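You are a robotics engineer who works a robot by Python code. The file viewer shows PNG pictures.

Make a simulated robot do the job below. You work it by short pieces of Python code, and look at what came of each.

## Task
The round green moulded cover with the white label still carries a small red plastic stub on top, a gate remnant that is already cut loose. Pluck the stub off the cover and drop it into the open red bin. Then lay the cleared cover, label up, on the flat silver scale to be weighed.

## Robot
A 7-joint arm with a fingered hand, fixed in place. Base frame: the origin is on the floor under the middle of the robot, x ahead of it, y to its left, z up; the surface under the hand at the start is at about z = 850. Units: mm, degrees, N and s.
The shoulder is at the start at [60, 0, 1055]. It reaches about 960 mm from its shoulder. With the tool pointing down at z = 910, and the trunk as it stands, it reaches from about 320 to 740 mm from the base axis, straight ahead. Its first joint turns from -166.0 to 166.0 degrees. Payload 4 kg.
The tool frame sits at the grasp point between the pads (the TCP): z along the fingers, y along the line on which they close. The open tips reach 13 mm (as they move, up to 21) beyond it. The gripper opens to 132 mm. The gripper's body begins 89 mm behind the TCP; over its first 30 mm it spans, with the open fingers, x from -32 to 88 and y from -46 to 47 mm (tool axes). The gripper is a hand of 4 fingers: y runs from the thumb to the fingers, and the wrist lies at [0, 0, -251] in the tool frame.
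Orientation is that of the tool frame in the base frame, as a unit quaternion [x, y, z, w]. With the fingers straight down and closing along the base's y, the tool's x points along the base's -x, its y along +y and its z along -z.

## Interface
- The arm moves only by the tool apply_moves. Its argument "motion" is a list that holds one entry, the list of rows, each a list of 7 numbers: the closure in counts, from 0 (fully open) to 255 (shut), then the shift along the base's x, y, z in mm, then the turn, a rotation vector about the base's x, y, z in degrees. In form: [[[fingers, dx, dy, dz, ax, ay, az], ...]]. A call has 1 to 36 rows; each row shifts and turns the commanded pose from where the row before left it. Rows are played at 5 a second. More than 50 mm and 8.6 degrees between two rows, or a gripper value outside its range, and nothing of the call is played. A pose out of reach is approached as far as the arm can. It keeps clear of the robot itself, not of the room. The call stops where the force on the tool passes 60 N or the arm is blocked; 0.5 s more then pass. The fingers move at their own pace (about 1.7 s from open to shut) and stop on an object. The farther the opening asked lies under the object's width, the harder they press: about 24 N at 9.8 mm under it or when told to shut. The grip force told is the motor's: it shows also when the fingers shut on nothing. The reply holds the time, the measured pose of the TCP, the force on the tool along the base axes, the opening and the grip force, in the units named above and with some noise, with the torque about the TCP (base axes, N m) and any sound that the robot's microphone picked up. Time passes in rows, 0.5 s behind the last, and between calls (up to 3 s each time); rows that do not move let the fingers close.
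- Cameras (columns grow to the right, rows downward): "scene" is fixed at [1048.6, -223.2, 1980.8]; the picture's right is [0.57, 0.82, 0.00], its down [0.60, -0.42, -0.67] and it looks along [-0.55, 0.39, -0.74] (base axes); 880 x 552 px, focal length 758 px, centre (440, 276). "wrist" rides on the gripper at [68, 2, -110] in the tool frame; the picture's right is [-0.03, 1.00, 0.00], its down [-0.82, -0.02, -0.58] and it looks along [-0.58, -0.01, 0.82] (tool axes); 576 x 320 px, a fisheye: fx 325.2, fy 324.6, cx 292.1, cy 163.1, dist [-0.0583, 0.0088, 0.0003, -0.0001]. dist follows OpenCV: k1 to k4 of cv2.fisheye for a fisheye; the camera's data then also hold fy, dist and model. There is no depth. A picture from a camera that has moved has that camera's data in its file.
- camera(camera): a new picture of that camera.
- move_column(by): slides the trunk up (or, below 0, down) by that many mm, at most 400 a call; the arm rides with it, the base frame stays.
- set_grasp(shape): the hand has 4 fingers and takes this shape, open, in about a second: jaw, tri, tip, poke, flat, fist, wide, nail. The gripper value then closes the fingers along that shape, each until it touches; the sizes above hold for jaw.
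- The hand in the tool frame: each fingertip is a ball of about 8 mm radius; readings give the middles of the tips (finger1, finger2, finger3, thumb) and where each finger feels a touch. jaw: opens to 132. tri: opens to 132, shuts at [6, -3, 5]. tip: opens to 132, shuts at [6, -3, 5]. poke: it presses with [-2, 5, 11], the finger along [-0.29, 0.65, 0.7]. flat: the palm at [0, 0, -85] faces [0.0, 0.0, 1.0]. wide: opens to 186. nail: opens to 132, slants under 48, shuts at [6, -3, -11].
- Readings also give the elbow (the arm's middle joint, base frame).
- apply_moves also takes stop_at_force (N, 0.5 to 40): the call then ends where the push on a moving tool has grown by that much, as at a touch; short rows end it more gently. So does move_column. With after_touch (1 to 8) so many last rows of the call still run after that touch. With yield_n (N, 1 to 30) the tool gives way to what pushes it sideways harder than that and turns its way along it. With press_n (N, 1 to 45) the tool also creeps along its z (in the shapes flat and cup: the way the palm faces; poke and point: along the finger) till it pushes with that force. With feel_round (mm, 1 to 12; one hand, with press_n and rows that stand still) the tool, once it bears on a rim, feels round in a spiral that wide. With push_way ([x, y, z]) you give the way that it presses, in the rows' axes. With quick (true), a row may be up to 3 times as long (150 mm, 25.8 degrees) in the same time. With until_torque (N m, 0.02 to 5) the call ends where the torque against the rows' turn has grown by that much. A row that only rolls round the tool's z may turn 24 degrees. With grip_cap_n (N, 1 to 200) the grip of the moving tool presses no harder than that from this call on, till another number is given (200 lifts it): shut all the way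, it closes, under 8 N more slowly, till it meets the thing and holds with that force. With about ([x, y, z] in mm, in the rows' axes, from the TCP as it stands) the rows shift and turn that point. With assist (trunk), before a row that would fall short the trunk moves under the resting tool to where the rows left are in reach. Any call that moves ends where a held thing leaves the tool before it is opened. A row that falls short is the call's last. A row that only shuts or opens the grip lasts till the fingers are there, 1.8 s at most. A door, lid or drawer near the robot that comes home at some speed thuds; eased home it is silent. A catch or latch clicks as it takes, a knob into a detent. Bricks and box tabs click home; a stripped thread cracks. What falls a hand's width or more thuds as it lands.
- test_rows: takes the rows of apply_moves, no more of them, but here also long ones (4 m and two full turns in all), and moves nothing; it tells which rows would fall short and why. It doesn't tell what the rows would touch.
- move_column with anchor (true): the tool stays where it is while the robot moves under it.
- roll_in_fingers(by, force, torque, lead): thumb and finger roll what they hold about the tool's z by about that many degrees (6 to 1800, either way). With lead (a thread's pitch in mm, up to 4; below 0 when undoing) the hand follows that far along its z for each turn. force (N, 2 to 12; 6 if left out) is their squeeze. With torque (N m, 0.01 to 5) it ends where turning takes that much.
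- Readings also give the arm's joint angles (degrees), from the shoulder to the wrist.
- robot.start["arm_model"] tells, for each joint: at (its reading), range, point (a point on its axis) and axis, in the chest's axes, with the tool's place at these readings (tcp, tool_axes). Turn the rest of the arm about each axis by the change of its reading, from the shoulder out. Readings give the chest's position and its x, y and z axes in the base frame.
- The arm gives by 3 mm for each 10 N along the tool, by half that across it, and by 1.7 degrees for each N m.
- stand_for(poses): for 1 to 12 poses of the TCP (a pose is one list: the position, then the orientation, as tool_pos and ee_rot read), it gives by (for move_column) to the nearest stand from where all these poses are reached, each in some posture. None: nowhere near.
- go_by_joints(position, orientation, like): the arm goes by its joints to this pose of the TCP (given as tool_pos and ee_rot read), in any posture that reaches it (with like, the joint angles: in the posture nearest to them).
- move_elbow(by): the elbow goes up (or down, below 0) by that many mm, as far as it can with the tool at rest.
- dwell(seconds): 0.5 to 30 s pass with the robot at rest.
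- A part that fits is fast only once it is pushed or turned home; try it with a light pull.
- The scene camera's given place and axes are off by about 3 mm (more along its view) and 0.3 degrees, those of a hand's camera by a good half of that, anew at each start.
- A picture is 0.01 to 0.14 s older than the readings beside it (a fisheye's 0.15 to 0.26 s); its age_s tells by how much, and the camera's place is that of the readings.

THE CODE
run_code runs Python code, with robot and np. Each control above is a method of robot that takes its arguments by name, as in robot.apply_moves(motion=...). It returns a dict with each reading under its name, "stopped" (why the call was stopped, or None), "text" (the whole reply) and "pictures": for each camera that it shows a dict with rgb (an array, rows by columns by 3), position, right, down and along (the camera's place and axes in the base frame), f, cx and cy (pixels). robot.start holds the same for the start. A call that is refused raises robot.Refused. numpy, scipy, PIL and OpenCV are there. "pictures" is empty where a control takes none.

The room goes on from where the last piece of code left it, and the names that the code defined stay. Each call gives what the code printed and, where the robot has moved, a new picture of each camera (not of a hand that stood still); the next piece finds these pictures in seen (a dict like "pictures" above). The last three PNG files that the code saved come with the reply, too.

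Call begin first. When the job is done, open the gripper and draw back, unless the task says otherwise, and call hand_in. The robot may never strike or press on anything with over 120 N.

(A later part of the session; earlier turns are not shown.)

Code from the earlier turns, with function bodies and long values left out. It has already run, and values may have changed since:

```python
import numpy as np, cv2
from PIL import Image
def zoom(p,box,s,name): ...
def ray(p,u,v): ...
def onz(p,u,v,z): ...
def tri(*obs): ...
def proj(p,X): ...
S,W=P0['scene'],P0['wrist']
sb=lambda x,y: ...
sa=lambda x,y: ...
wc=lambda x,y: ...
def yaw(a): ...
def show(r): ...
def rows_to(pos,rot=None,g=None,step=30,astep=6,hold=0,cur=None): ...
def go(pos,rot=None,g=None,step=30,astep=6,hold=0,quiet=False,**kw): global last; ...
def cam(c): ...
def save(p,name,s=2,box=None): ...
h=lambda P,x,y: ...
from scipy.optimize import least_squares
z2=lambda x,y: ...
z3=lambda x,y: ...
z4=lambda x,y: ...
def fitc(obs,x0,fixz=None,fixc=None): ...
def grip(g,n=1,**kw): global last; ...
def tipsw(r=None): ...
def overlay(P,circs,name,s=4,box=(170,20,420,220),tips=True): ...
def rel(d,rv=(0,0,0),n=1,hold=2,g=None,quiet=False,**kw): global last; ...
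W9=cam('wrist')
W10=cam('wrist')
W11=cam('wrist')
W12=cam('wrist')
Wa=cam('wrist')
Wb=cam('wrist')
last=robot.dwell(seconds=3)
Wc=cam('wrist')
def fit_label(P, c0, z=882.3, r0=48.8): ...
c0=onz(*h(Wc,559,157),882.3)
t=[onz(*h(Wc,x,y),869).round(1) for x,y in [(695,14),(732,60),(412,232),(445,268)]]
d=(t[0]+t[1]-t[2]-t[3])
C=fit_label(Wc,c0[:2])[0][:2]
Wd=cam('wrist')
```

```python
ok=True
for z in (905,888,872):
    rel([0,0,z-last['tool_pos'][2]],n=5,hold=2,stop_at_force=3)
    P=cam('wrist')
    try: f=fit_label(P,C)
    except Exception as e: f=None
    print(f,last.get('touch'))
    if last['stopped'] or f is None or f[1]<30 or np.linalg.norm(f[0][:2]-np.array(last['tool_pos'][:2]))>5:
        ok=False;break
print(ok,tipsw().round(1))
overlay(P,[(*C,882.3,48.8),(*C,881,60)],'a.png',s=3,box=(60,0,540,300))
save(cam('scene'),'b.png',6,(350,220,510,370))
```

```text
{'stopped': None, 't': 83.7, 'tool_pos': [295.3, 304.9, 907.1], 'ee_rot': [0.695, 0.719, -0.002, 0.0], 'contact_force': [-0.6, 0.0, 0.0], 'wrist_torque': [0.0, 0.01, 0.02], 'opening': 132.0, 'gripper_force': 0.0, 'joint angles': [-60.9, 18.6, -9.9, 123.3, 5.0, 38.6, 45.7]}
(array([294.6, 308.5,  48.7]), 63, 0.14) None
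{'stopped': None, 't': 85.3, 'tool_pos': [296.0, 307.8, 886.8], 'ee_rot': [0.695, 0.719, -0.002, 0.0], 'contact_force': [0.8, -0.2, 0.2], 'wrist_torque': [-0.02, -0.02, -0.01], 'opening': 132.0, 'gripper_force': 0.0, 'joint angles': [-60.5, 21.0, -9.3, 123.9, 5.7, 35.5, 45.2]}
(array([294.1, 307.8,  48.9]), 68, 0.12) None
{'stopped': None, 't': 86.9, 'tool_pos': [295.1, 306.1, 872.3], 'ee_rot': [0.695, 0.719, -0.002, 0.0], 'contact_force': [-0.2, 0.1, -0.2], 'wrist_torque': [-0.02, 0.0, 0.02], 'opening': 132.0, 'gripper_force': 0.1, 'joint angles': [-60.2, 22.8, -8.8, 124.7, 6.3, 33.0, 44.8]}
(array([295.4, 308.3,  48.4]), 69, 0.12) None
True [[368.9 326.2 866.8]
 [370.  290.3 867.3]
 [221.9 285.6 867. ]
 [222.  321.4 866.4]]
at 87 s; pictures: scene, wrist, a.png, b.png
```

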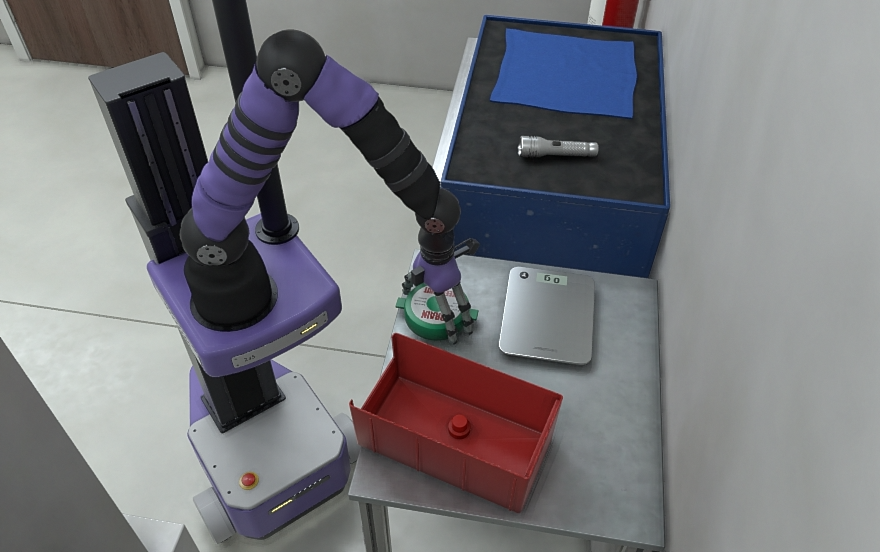

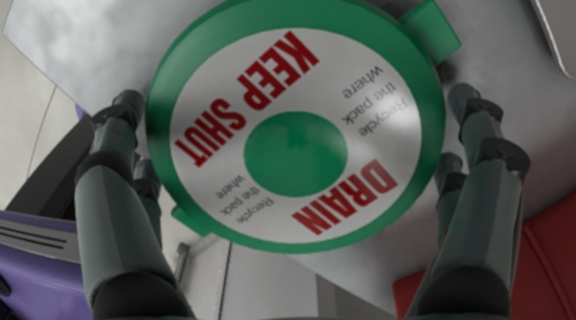

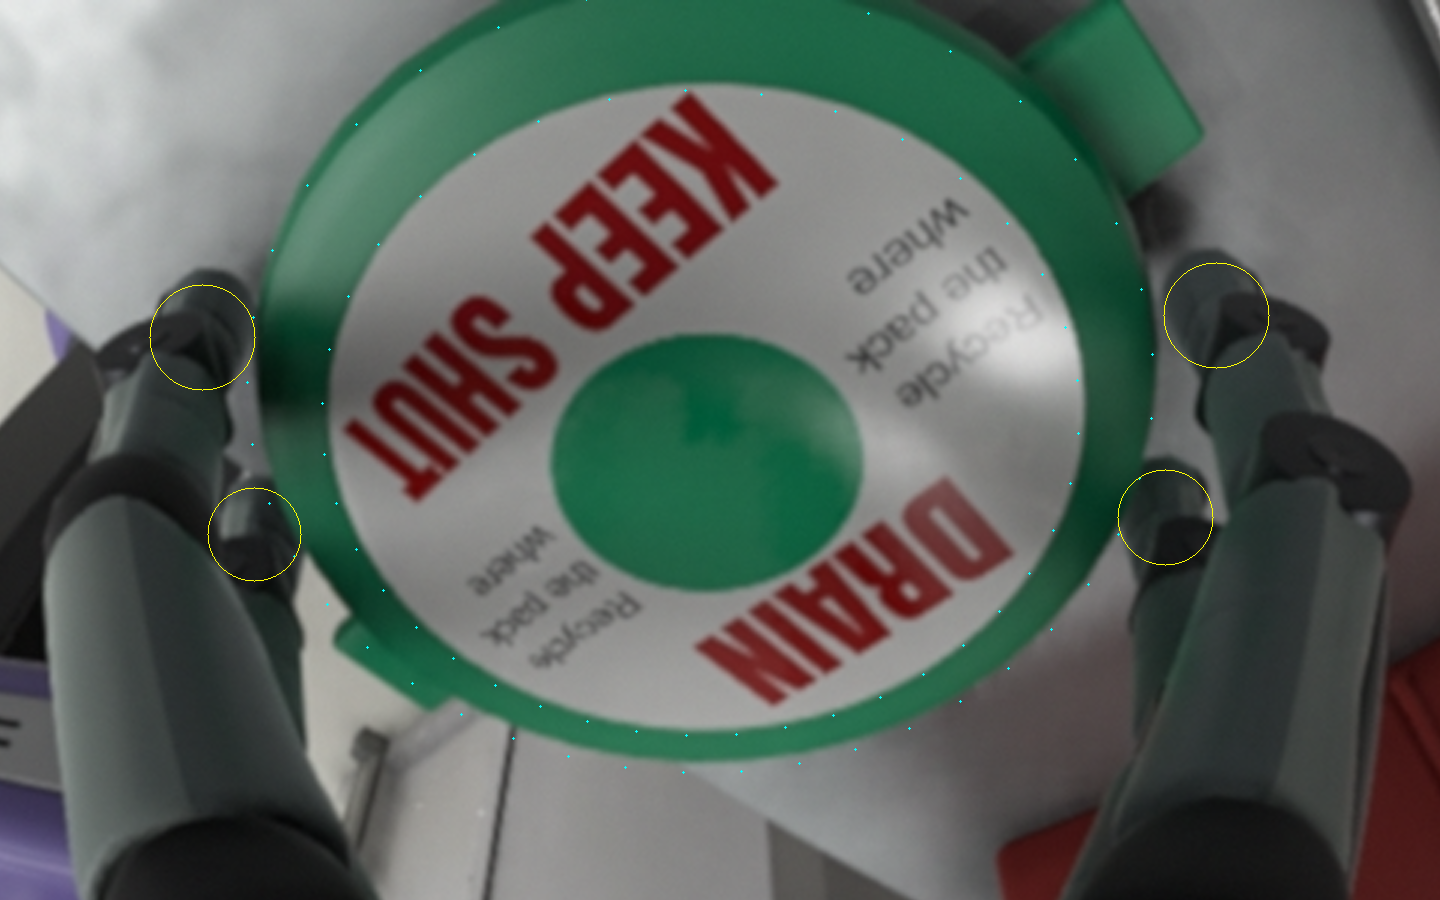

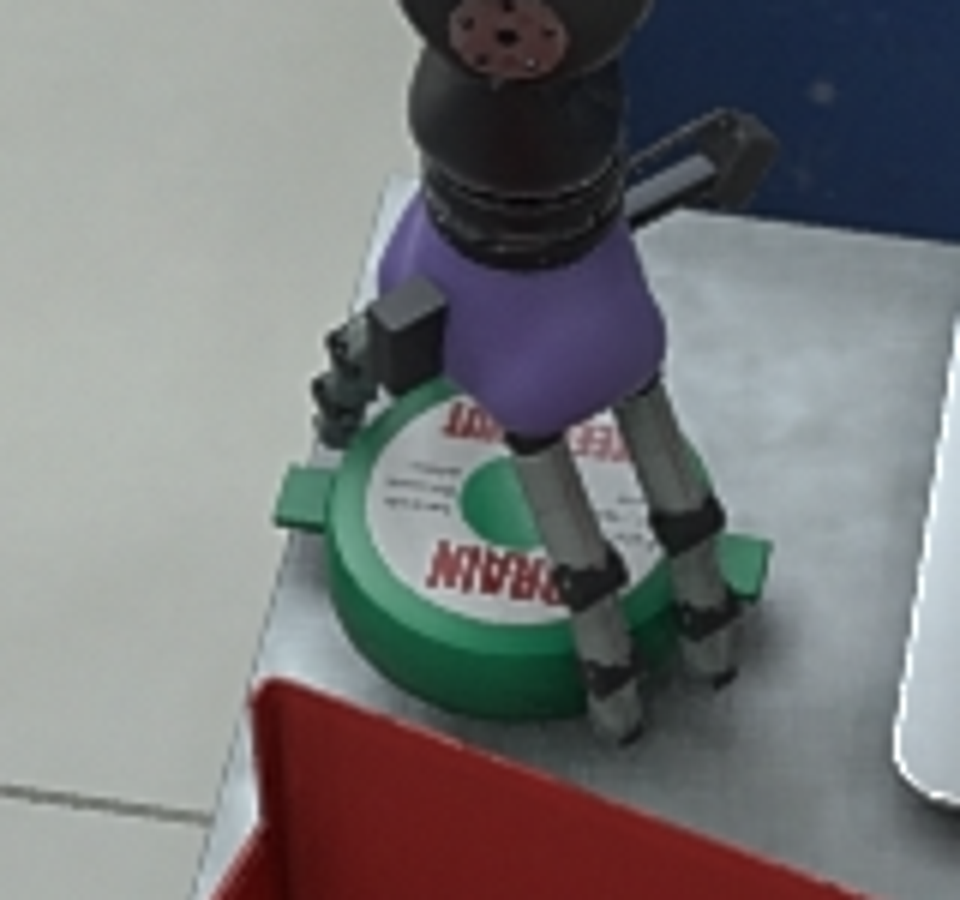

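```python
grip(20,2,grip_cap_n=14); show(last)
grip(70,4,grip_cap_n=14); print(last['text'])
if sum(t is not None for t in (last.get('touch') or []))>=3:
    rel([0,0,15],n=5,hold=4); print(last['fingertips'],last.get('touch'),last.get('mean force'))
P=cam('wrist'); save(P,'a.png',2)
save(cam('scene'),'b.png',6,(350,220,510,370))
```

```text
{'stopped': None, 't': 88.4, 'tool_pos': [295.1, 306.2, 872.6], 'ee_rot': [0.695, 0.719, -0.002, 0.0], 'contact_force': [0.6, 0.1, -0.1], 'wrist_torque': [-0.03, 0.09, 0.05], 'opening': 122.1, 'gripper_force': 2.2, 'joint angles': [-60.1, 22.8, -8.8, 124.7, 6.3, 33.0, 44.8]}
t: 89.6
tool_pos: [295.0, 306.2, 872.8]
ee_rot: [0.696, 0.718, -0.002, 0.0]
contact_force: [-0.1, 0.7, 0.9]
mean force: [-0.37, 0.32, 1.11]
wrist_torque: [0.03, 0.04, 0.0]
opening: 119.9
gripper_force: 14.3
shape: jaw
fingertips: [[19.0, 63.0, 7.2], [-18.4, 63.1, 6.8], [-17.6, -63.8, 6.9], [19.2, -64.6, 6.6]]
touch: [[16.1, 58.5, 3.3], [-15.4, 58.2, 0.1], [-17.5, -58.1, 1.7], [16.6, -60.0, -10.1]]
joint angles: [-60.2, 22.7, -8.8, 124.7, 6.3, 33.0, 44.8]
elbow: [153.0, 149.6, 1384.4]
joints allow a turn about the tool's z of: [170.0, -280.0]
trunk travel left (down, up): [-500.0, 90.0]
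chest position: [-0.1, 0.5, 1054.4]
chest axes: [[1.0, 0.0, -0.0001], [0.0, 1.0, -0.0001], [0.0001, 0.0001, 1.0]]
{'stopped': None, 't': 91.5, 'tool_pos': [295.1, 305.5, 887.7], 'ee_rot': [0.696, 0.718, 0.0, 0.0], 'contact_force': [-0.2, 0.6, -3.0], 'wrist_torque': [0.01, 0.01, 0.04], 'opening': 119.9, 'gripper_force': 14.3, 'joint angles': [-60.3, 20.9, -9.2, 124.2, 5.7, 35.3, 45.1]}
[[19.0, 63.0, 7.2], [-18.4, 63.1, 6.8], [-17.6, -63.8, 6.9], [19.2, -64.6, 6.6]] [[17.7, 57.7, 2.7], [-15.6, 58.2, -0.4], [-16.3, -58.1, 0.5], [16.6, -59.6, -9.3]] [-0.17, 0.18, -0.88]
at 92 s; pictures: scene, wrist, a.png, b.png
```

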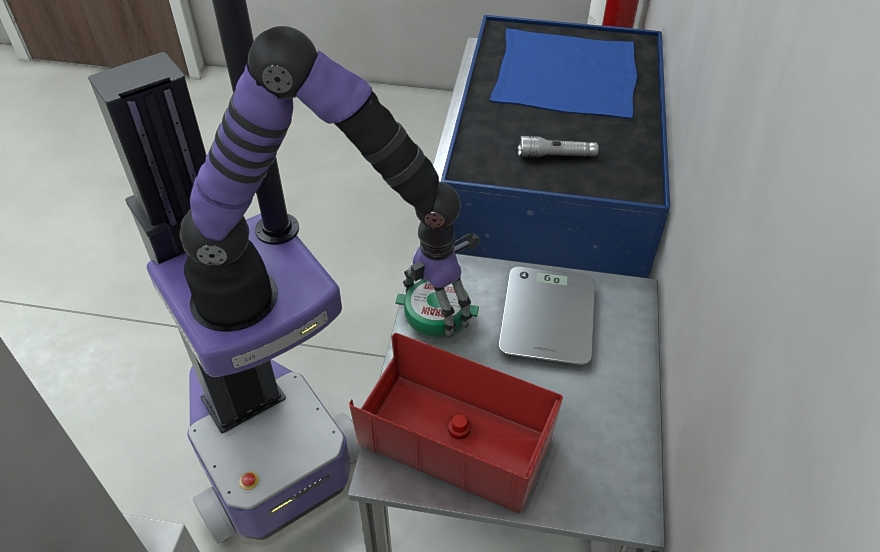

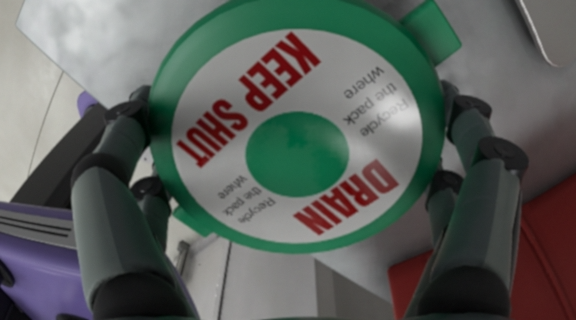

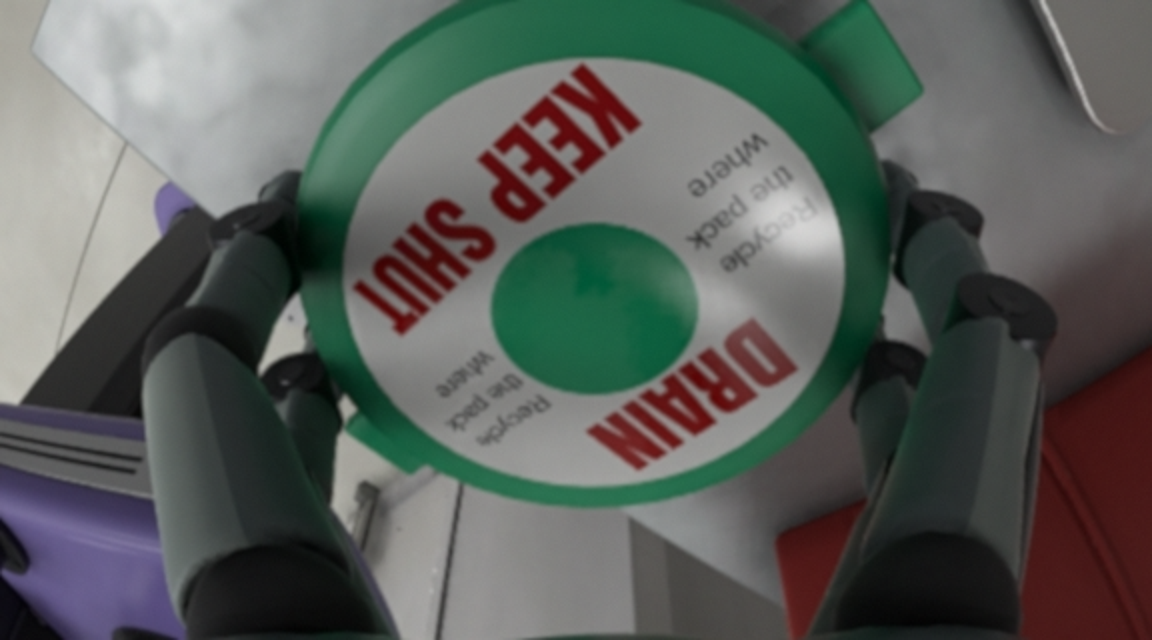

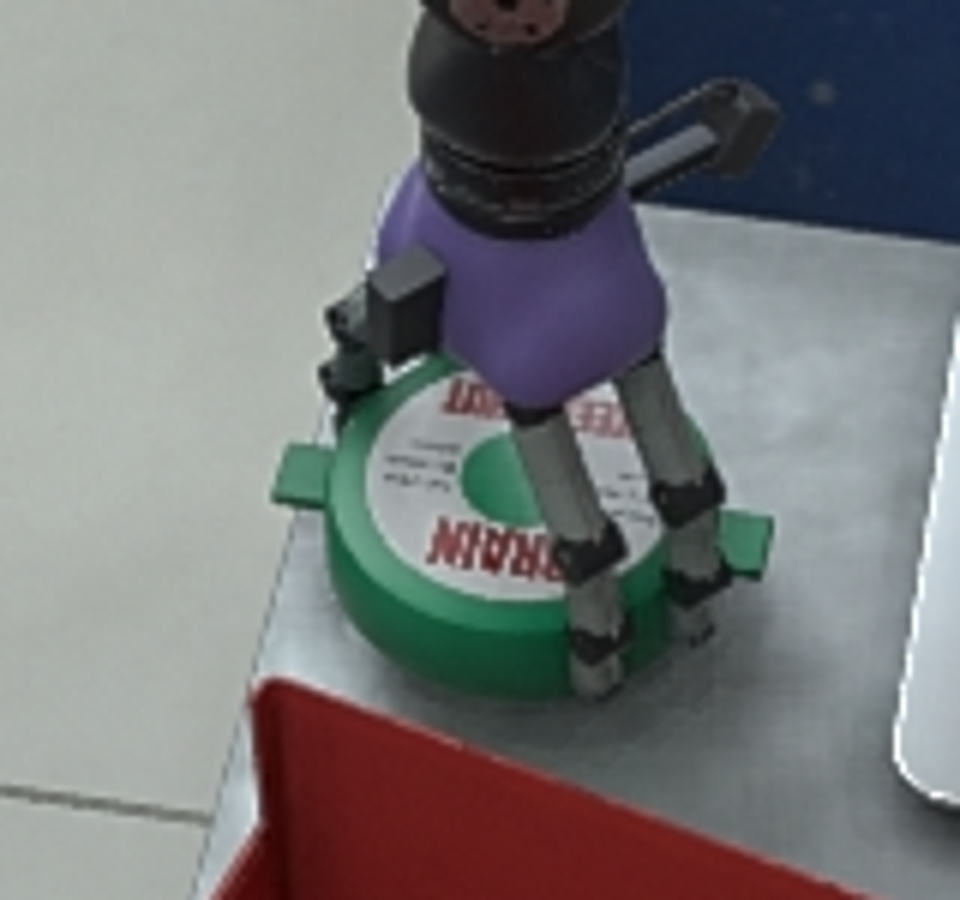

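```python
rel([0,0,55],n=5,hold=0)
go([426,470,940],yaw(-88),step=14,hold=3)
print(last['fingertips'],last.get('touch'),last.get('mean force'))
P=cam('wrist'); save(P,'a.png',2)
Sx=cam('scene'); save(Sx,'b.png',5,(450,190,650,390))
```

```text
{'stopped': None, 't': 92.9, 'tool_pos': [294.5, 307.3, 942.5], 'ee_rot': [0.696, 0.718, 0.001, 0.0], 'contact_force': [-0.7, 0.2, -1.7], 'wrist_torque': [-0.02, 0.02, 0.01], 'opening': 119.8, 'gripper_force': 13.8, 'joint angles': [-61.2, 14.5, -9.9, 121.1, 3.5, 44.6, 47.3]}
{'stopped': None, 't': 96.6, 'tool_pos': [427.0, 469.4, 938.7], 'ee_rot': [0.696, 0.718, 0.0, 0.0], 'contact_force': [-0.6, 0.5, -0.4], 'wrist_torque': [0.01, 0.03, 0.01], 'opening': 119.9, 'gripper_force': 13.9, 'joint angles': [-57.5, 43.6, -9.8, 72.0, 7.4, 65.1, 45.3]}
[[19.0, 63.0, 7.2], [-18.4, 63.1, 6.8], [-17.6, -63.8, 6.9], [19.2, -64.6, 6.6]] [[16.6, 58.1, 3.9], [-16.4, 58.1, -0.2], [-16.7, -57.7, 1.6], [16.5, -60.1, -10.0]] [0.01, 0.21, -0.93]
at 97 s; pictures: scene, wrist, a.png, b.png
```

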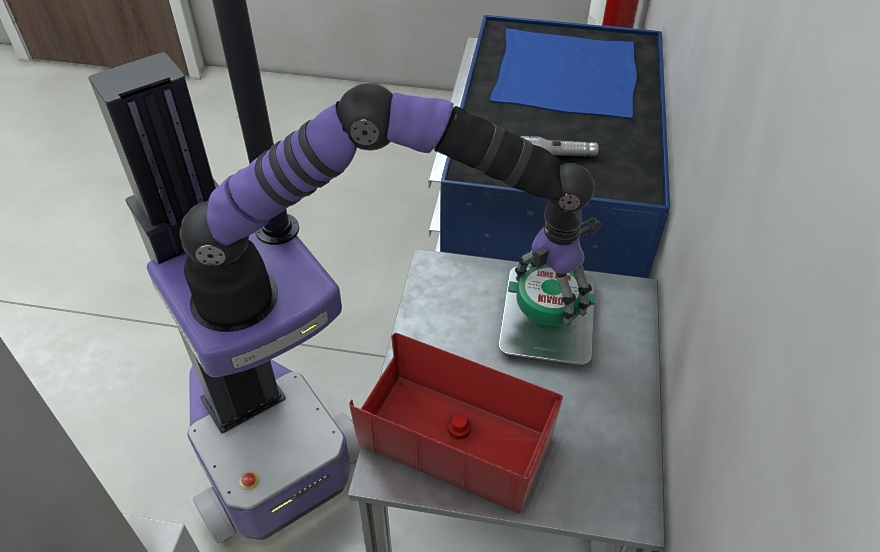

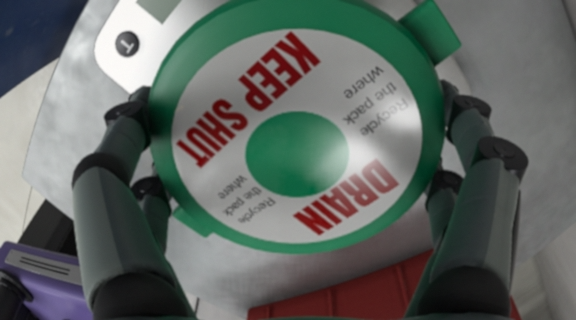

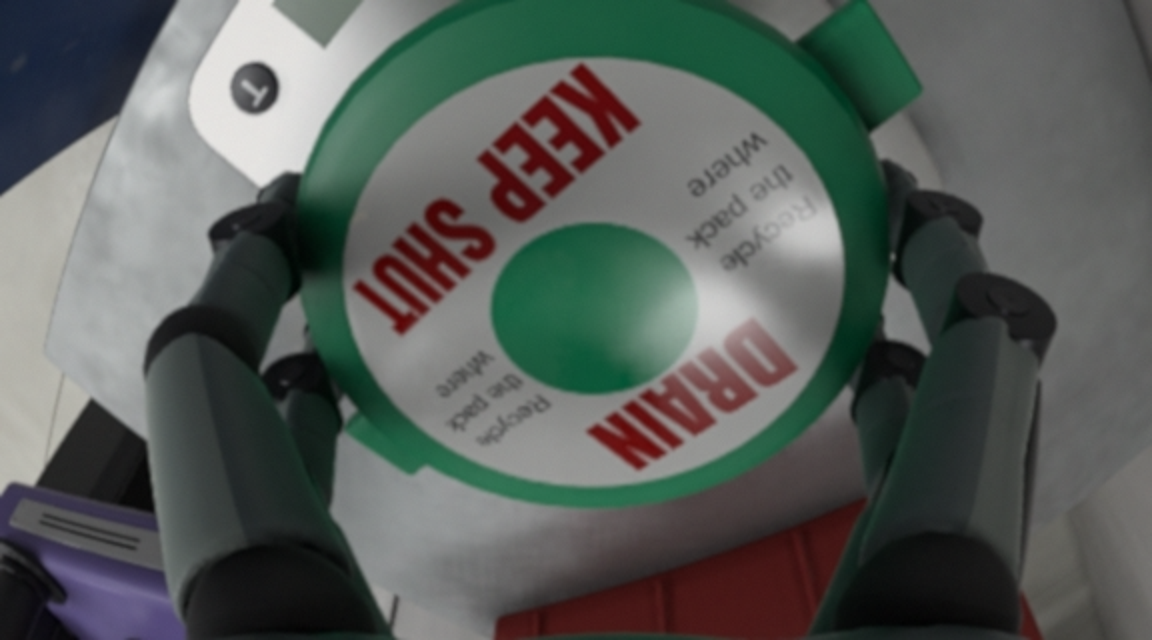

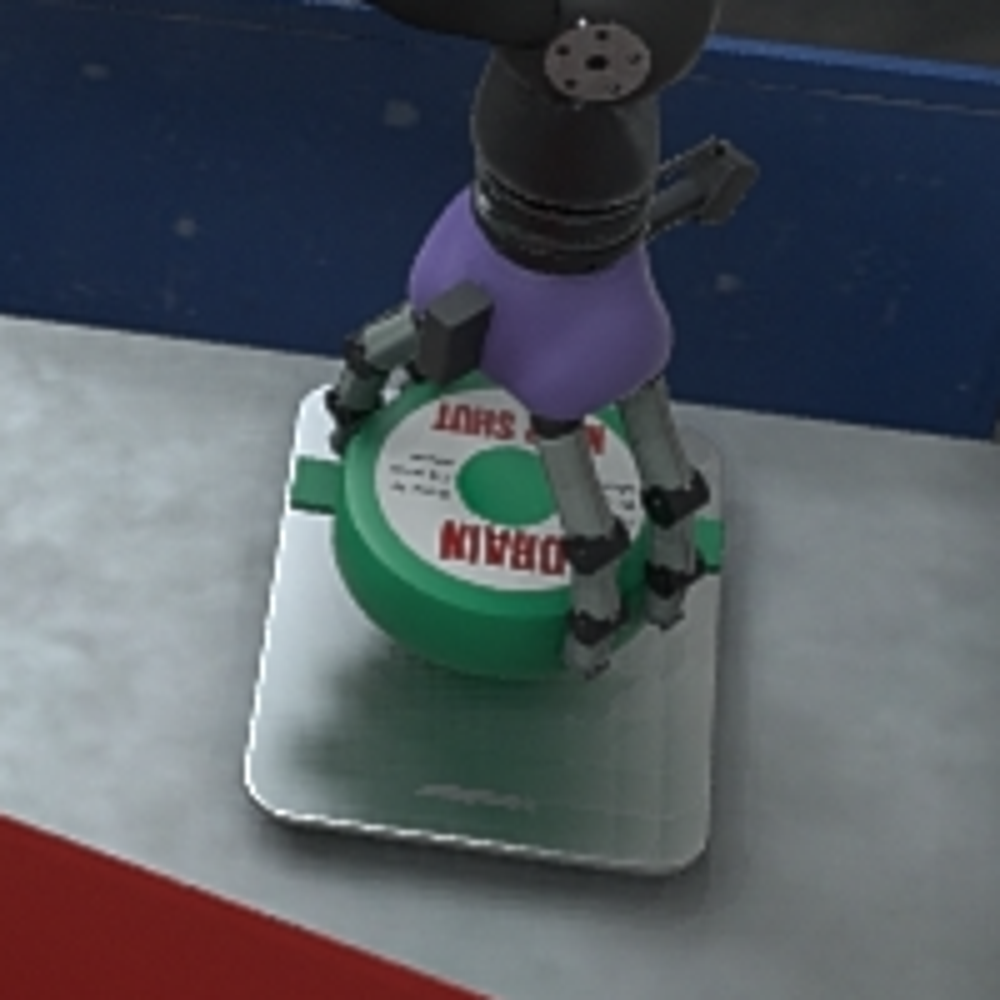

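```python
print(tri(h(W9,411,23),h(W10,455,179),h(P,254,88)))
rel([0,0,-34],n=5,hold=1,stop_at_force=2.5)
if not last['stopped']:
    rel([0,0,-28],n=20,hold=0,stop_at_force=2.5)
last=robot.dwell(seconds=1); print(last['text'])
save(cam('scene'),'b.png',5,(450,190,650,390))
```

```text
(array([321.6, 498.9, 861.6]), [0.1, 0.4, 0.3])
{'stopped': None, 't': 98.4, 'tool_pos': [425.8, 467.5, 905.0], 'ee_rot': [0.696, 0.718, 0.0, -0.001], 'contact_force': [0.1, 0.6, -0.9], 'wrist_torque': [-0.04, 0.0, -0.01], 'opening': 119.9, 'gripper_force': 14.4, 'joint angles': [-57.3, 45.8, -9.4, 74.2, 7.7, 60.7, 45.1]}
{'stopped': "stopped in row 12: the force on the tool changed by as much as was asked; the commanded pose now lies on the row's line, as far along as the tool got", 't': 101.4, 'tool_pos': [428.4, 469.2, 891.6], 'ee_rot': [0.696, 0.718, 0.0, -0.001], 'contact_force': [0.7, -0.1, -1.2], 'wrist_torque': [0.05, -0.01, 0.0], 'opening': 119.9, 'gripper_force': 14.2, 'joint angles': [-57.2, 46.9, -9.2, 74.6, 7.8, 59.2, 45.0]}
t: 102.4
tool_pos: [428.5, 469.2, 891.7]
ee_rot: [0.696, 0.718, 0.0, 0.0]
contact_force: [0.4, 0.0, -0.4]
mean force: [-0.19, -0.33, -1.02]
wrist_torque: [0.01, 0.02, -0.01]
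opening: 119.9
gripper_force: 13.7
shape: jaw
fingertips: [[19.0, 63.0, 7.2], [-18.4, 63.1, 6.8], [-17.6, -63.8, 6.9], [18.4, -65.9, 6.8]]
touch: [[16.4, 57.5, 4.2], [-16.0, 58.7, 0.6], [-17.4, -58.1, 1.2], [17.1, -60.1, -9.6]]
joint angles: [-57.2, 46.9, -9.2, 74.5, 7.8, 59.2, 45.0]
elbow: [227.3, 244.7, 1281.3]
trunk travel left (down, up): [-499.0, 91.0]
chest position: [0.1, 0.6, 1054.2]
chest axes: [[1.0, -0.0001, -0.0002], [0.0001, 1.0, -0.0002], [0.0002, 0.0002, 1.0]]
at 102 s; pictures: scene, wrist, b.png
```

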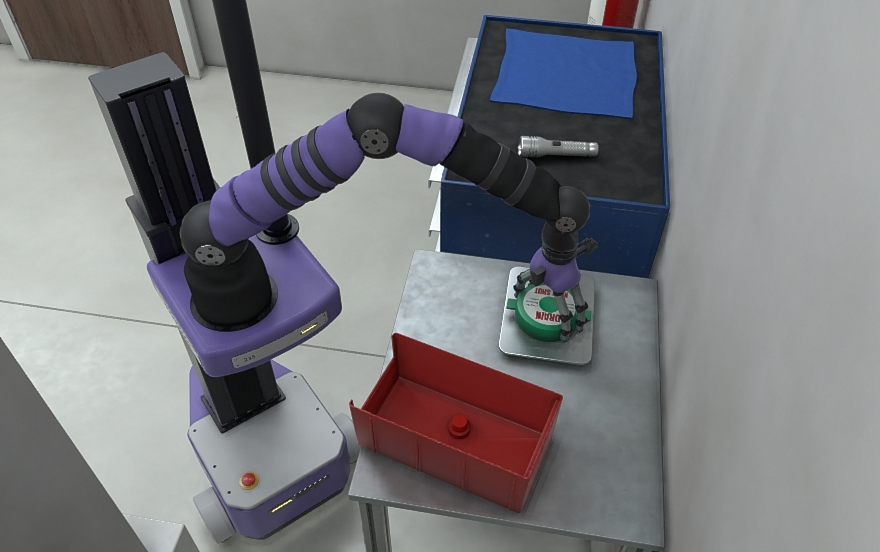

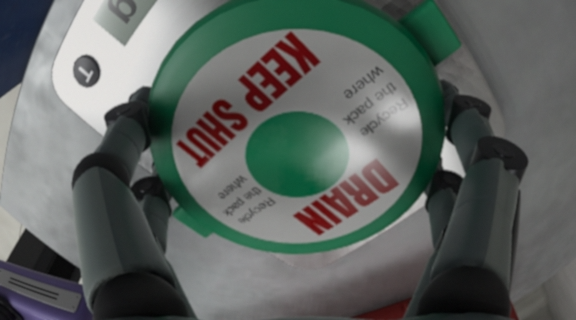

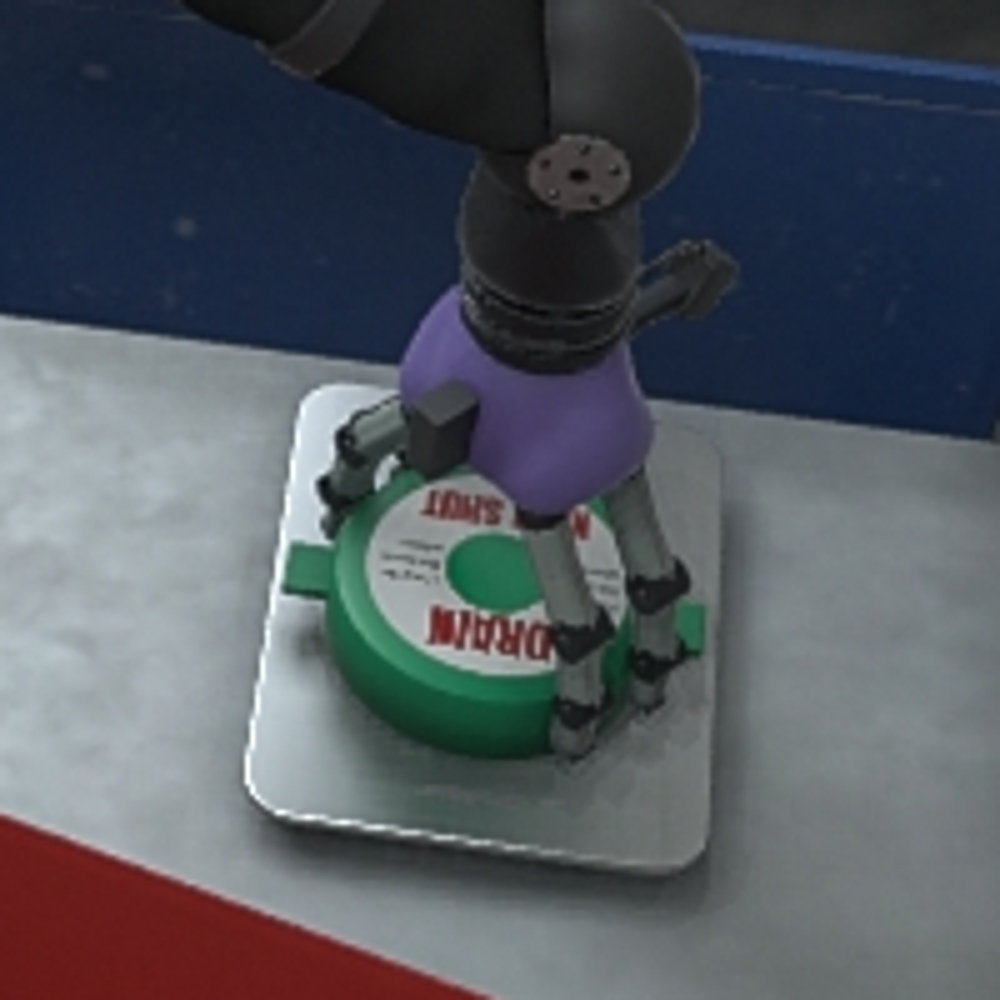

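```python
for i in range(12):
    rel([0,0,-1.0],n=1,hold=4,quiet=True)
    f=last['mean force']; print(last['tool_pos'],f)
    if f[2]>0.3: break
save(cam('wrist'),'a.png',2)
```

```text
[428.4, 468.6, 890.8] [-0.13, 0.06, 0.38]
at 103 s; pictures: scene, wrist, a.png
```

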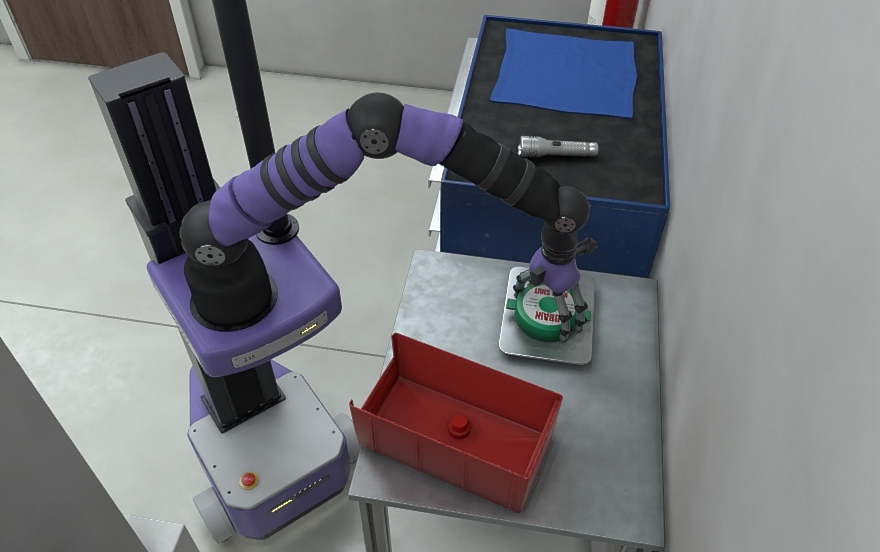

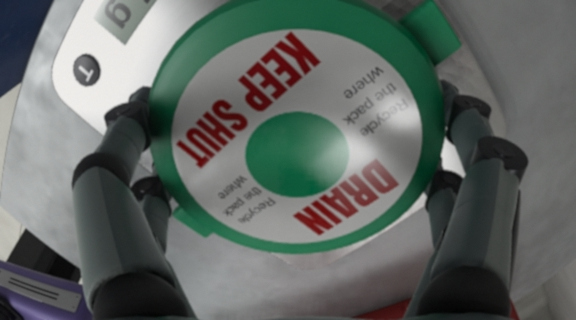

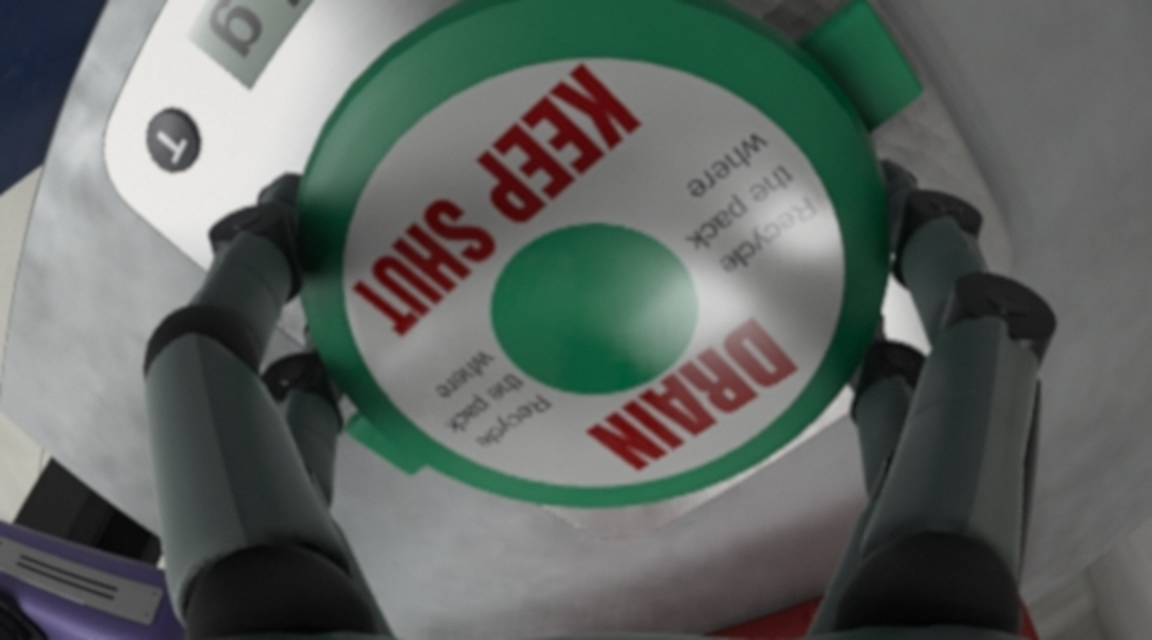

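```python
grip(0,4); print(last['opening'],last.get('touch'),last.get('mean force'),last['tool_pos'])
rel([0,0,45],n=9,hold=1,stop_at_force=4)
if not last['stopped']:
    rel([0,0,130],n=6,hold=1)
    go([385,540,1080],yaw(-88),step=25,hold=3)
    P=cam('wrist'); save(P,'a.png',2)
    go([260,400,1200],yaw(-88),step=30,hold=2)
    last=robot.dwell(seconds=3)
Sf=cam('scene'); save(Sf,'b.png',3,(340,240,680,552))
d=np.abs(Sf['rgb'].astype(int)-S['rgb'].astype(int)).max(2)
Image.fromarray(np.clip(d*3,0,255).astype(np.uint8)).save('c.png')
```

```text
131.1 [[16.7, 58.5, -12.7], [-16.1, 58.5, -11.8], [-16.4, -59.1, -11.6], [15.6, -60.6, -13.0]] [-0.36, -0.28, 1.74] [428.0, 468.6, 890.1]
{'stopped': None, 't': 107.7, 'tool_pos': [428.0, 468.4, 935.4], 'ee_rot': [0.696, 0.718, 0.001, 0.0], 'contact_force': [0.4, -0.6, 0.0], 'wrist_torque': [0.01, 0.02, 0.0], 'opening': 132.0, 'gripper_force': 0.0, 'joint angles': [-57.3, 43.9, -9.4, 72.2, 7.2, 64.5, 45.5]}
{'stopped': None, 't': 109.4, 'tool_pos': [429.5, 470.1, 1065.9], 'ee_rot': [0.696, 0.718, 0.001, 0.0], 'contact_force': [0.6, 0.1, -0.1], 'wrist_torque': [0.03, -0.01, 0.03], 'opening': 132.0, 'gripper_force': 0.1, 'joint angles': [-56.5, 40.0, -9.4, 56.2, 6.0, 84.2, 46.7]}
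{'stopped': None, 't': 110.9, 'tool_pos': [383.3, 540.4, 1079.2], 'ee_rot': [0.693, 0.721, -0.001, 0.0], 'contact_force': [0.6, -0.1, 0.0], 'wrist_torque': [-0.01, -0.03, 0.05], 'opening': 132.0, 'gripper_force': 0.1, 'joint angles': [-61.8, 48.8, -8.2, 37.3, 6.3, 94.2, 54.4]}
{'stopped': None, 't': 113.2, 'tool_pos': [263.3, 398.6, 1202.0], 'ee_rot': [0.693, 0.721, -0.001, -0.001], 'contact_force': [0.8, -0.3, 0.4], 'wrist_torque': [0.02, 0.0, 0.01], 'opening': 132.0, 'gripper_force': 0.0, 'joint angles': [-69.2, 12.9, -7.9, 75.5, 1.8, 91.7, 59.2]}
at 116 s; pictures: scene, wrist, a.png, b.png, c.png
```

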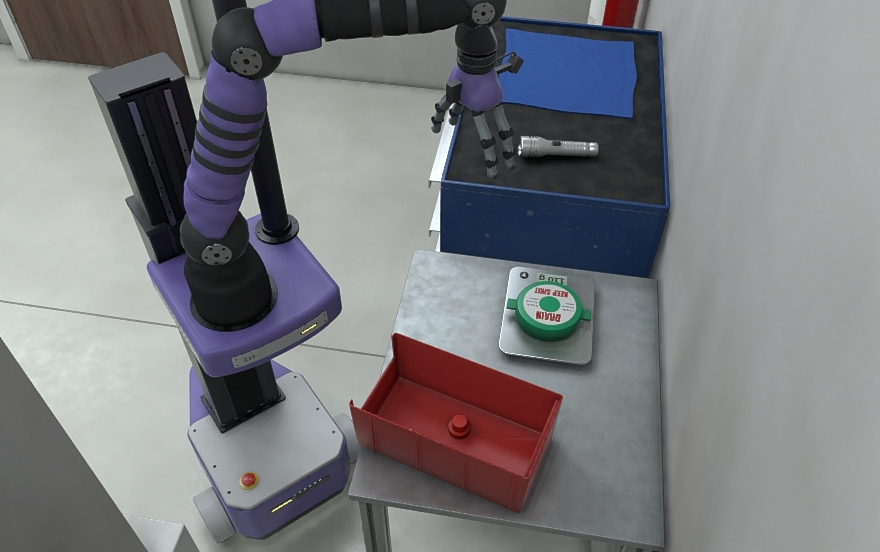

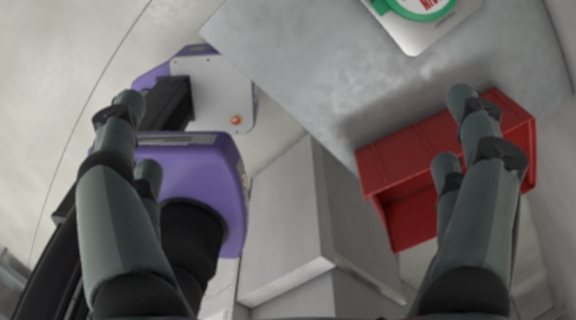

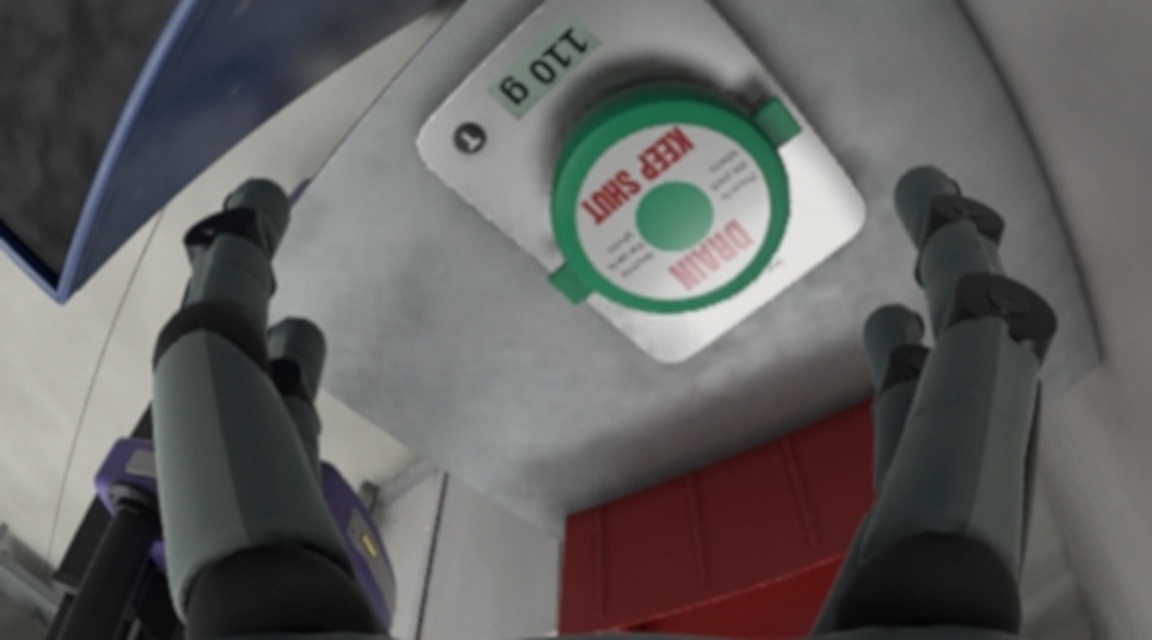

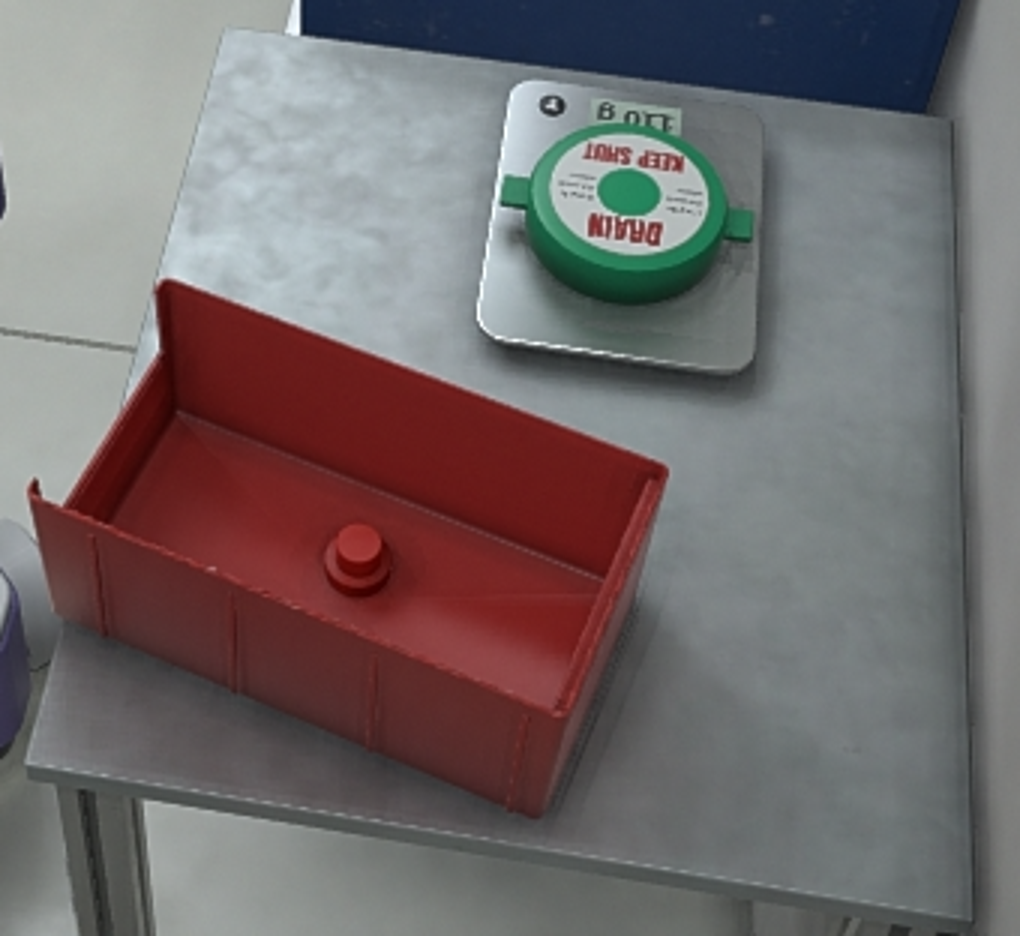

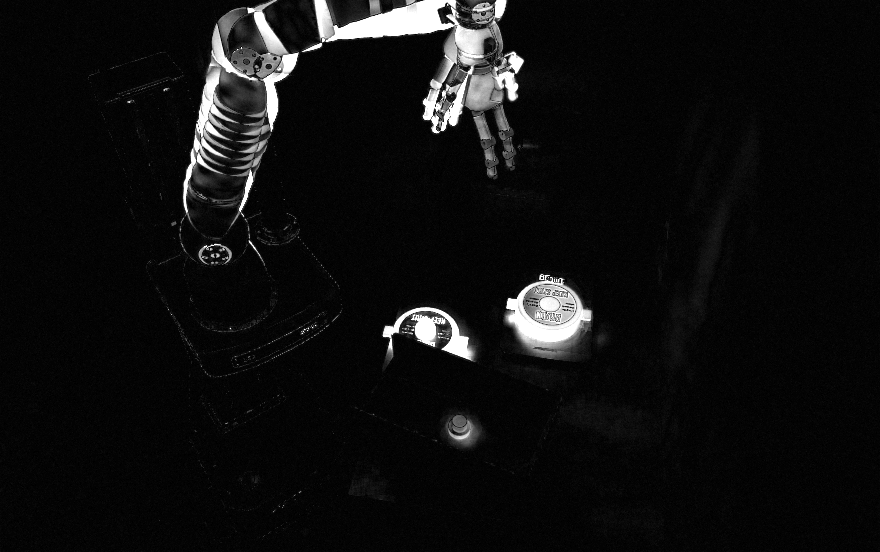

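Request:
hand_in()

```text
Handed in.
```

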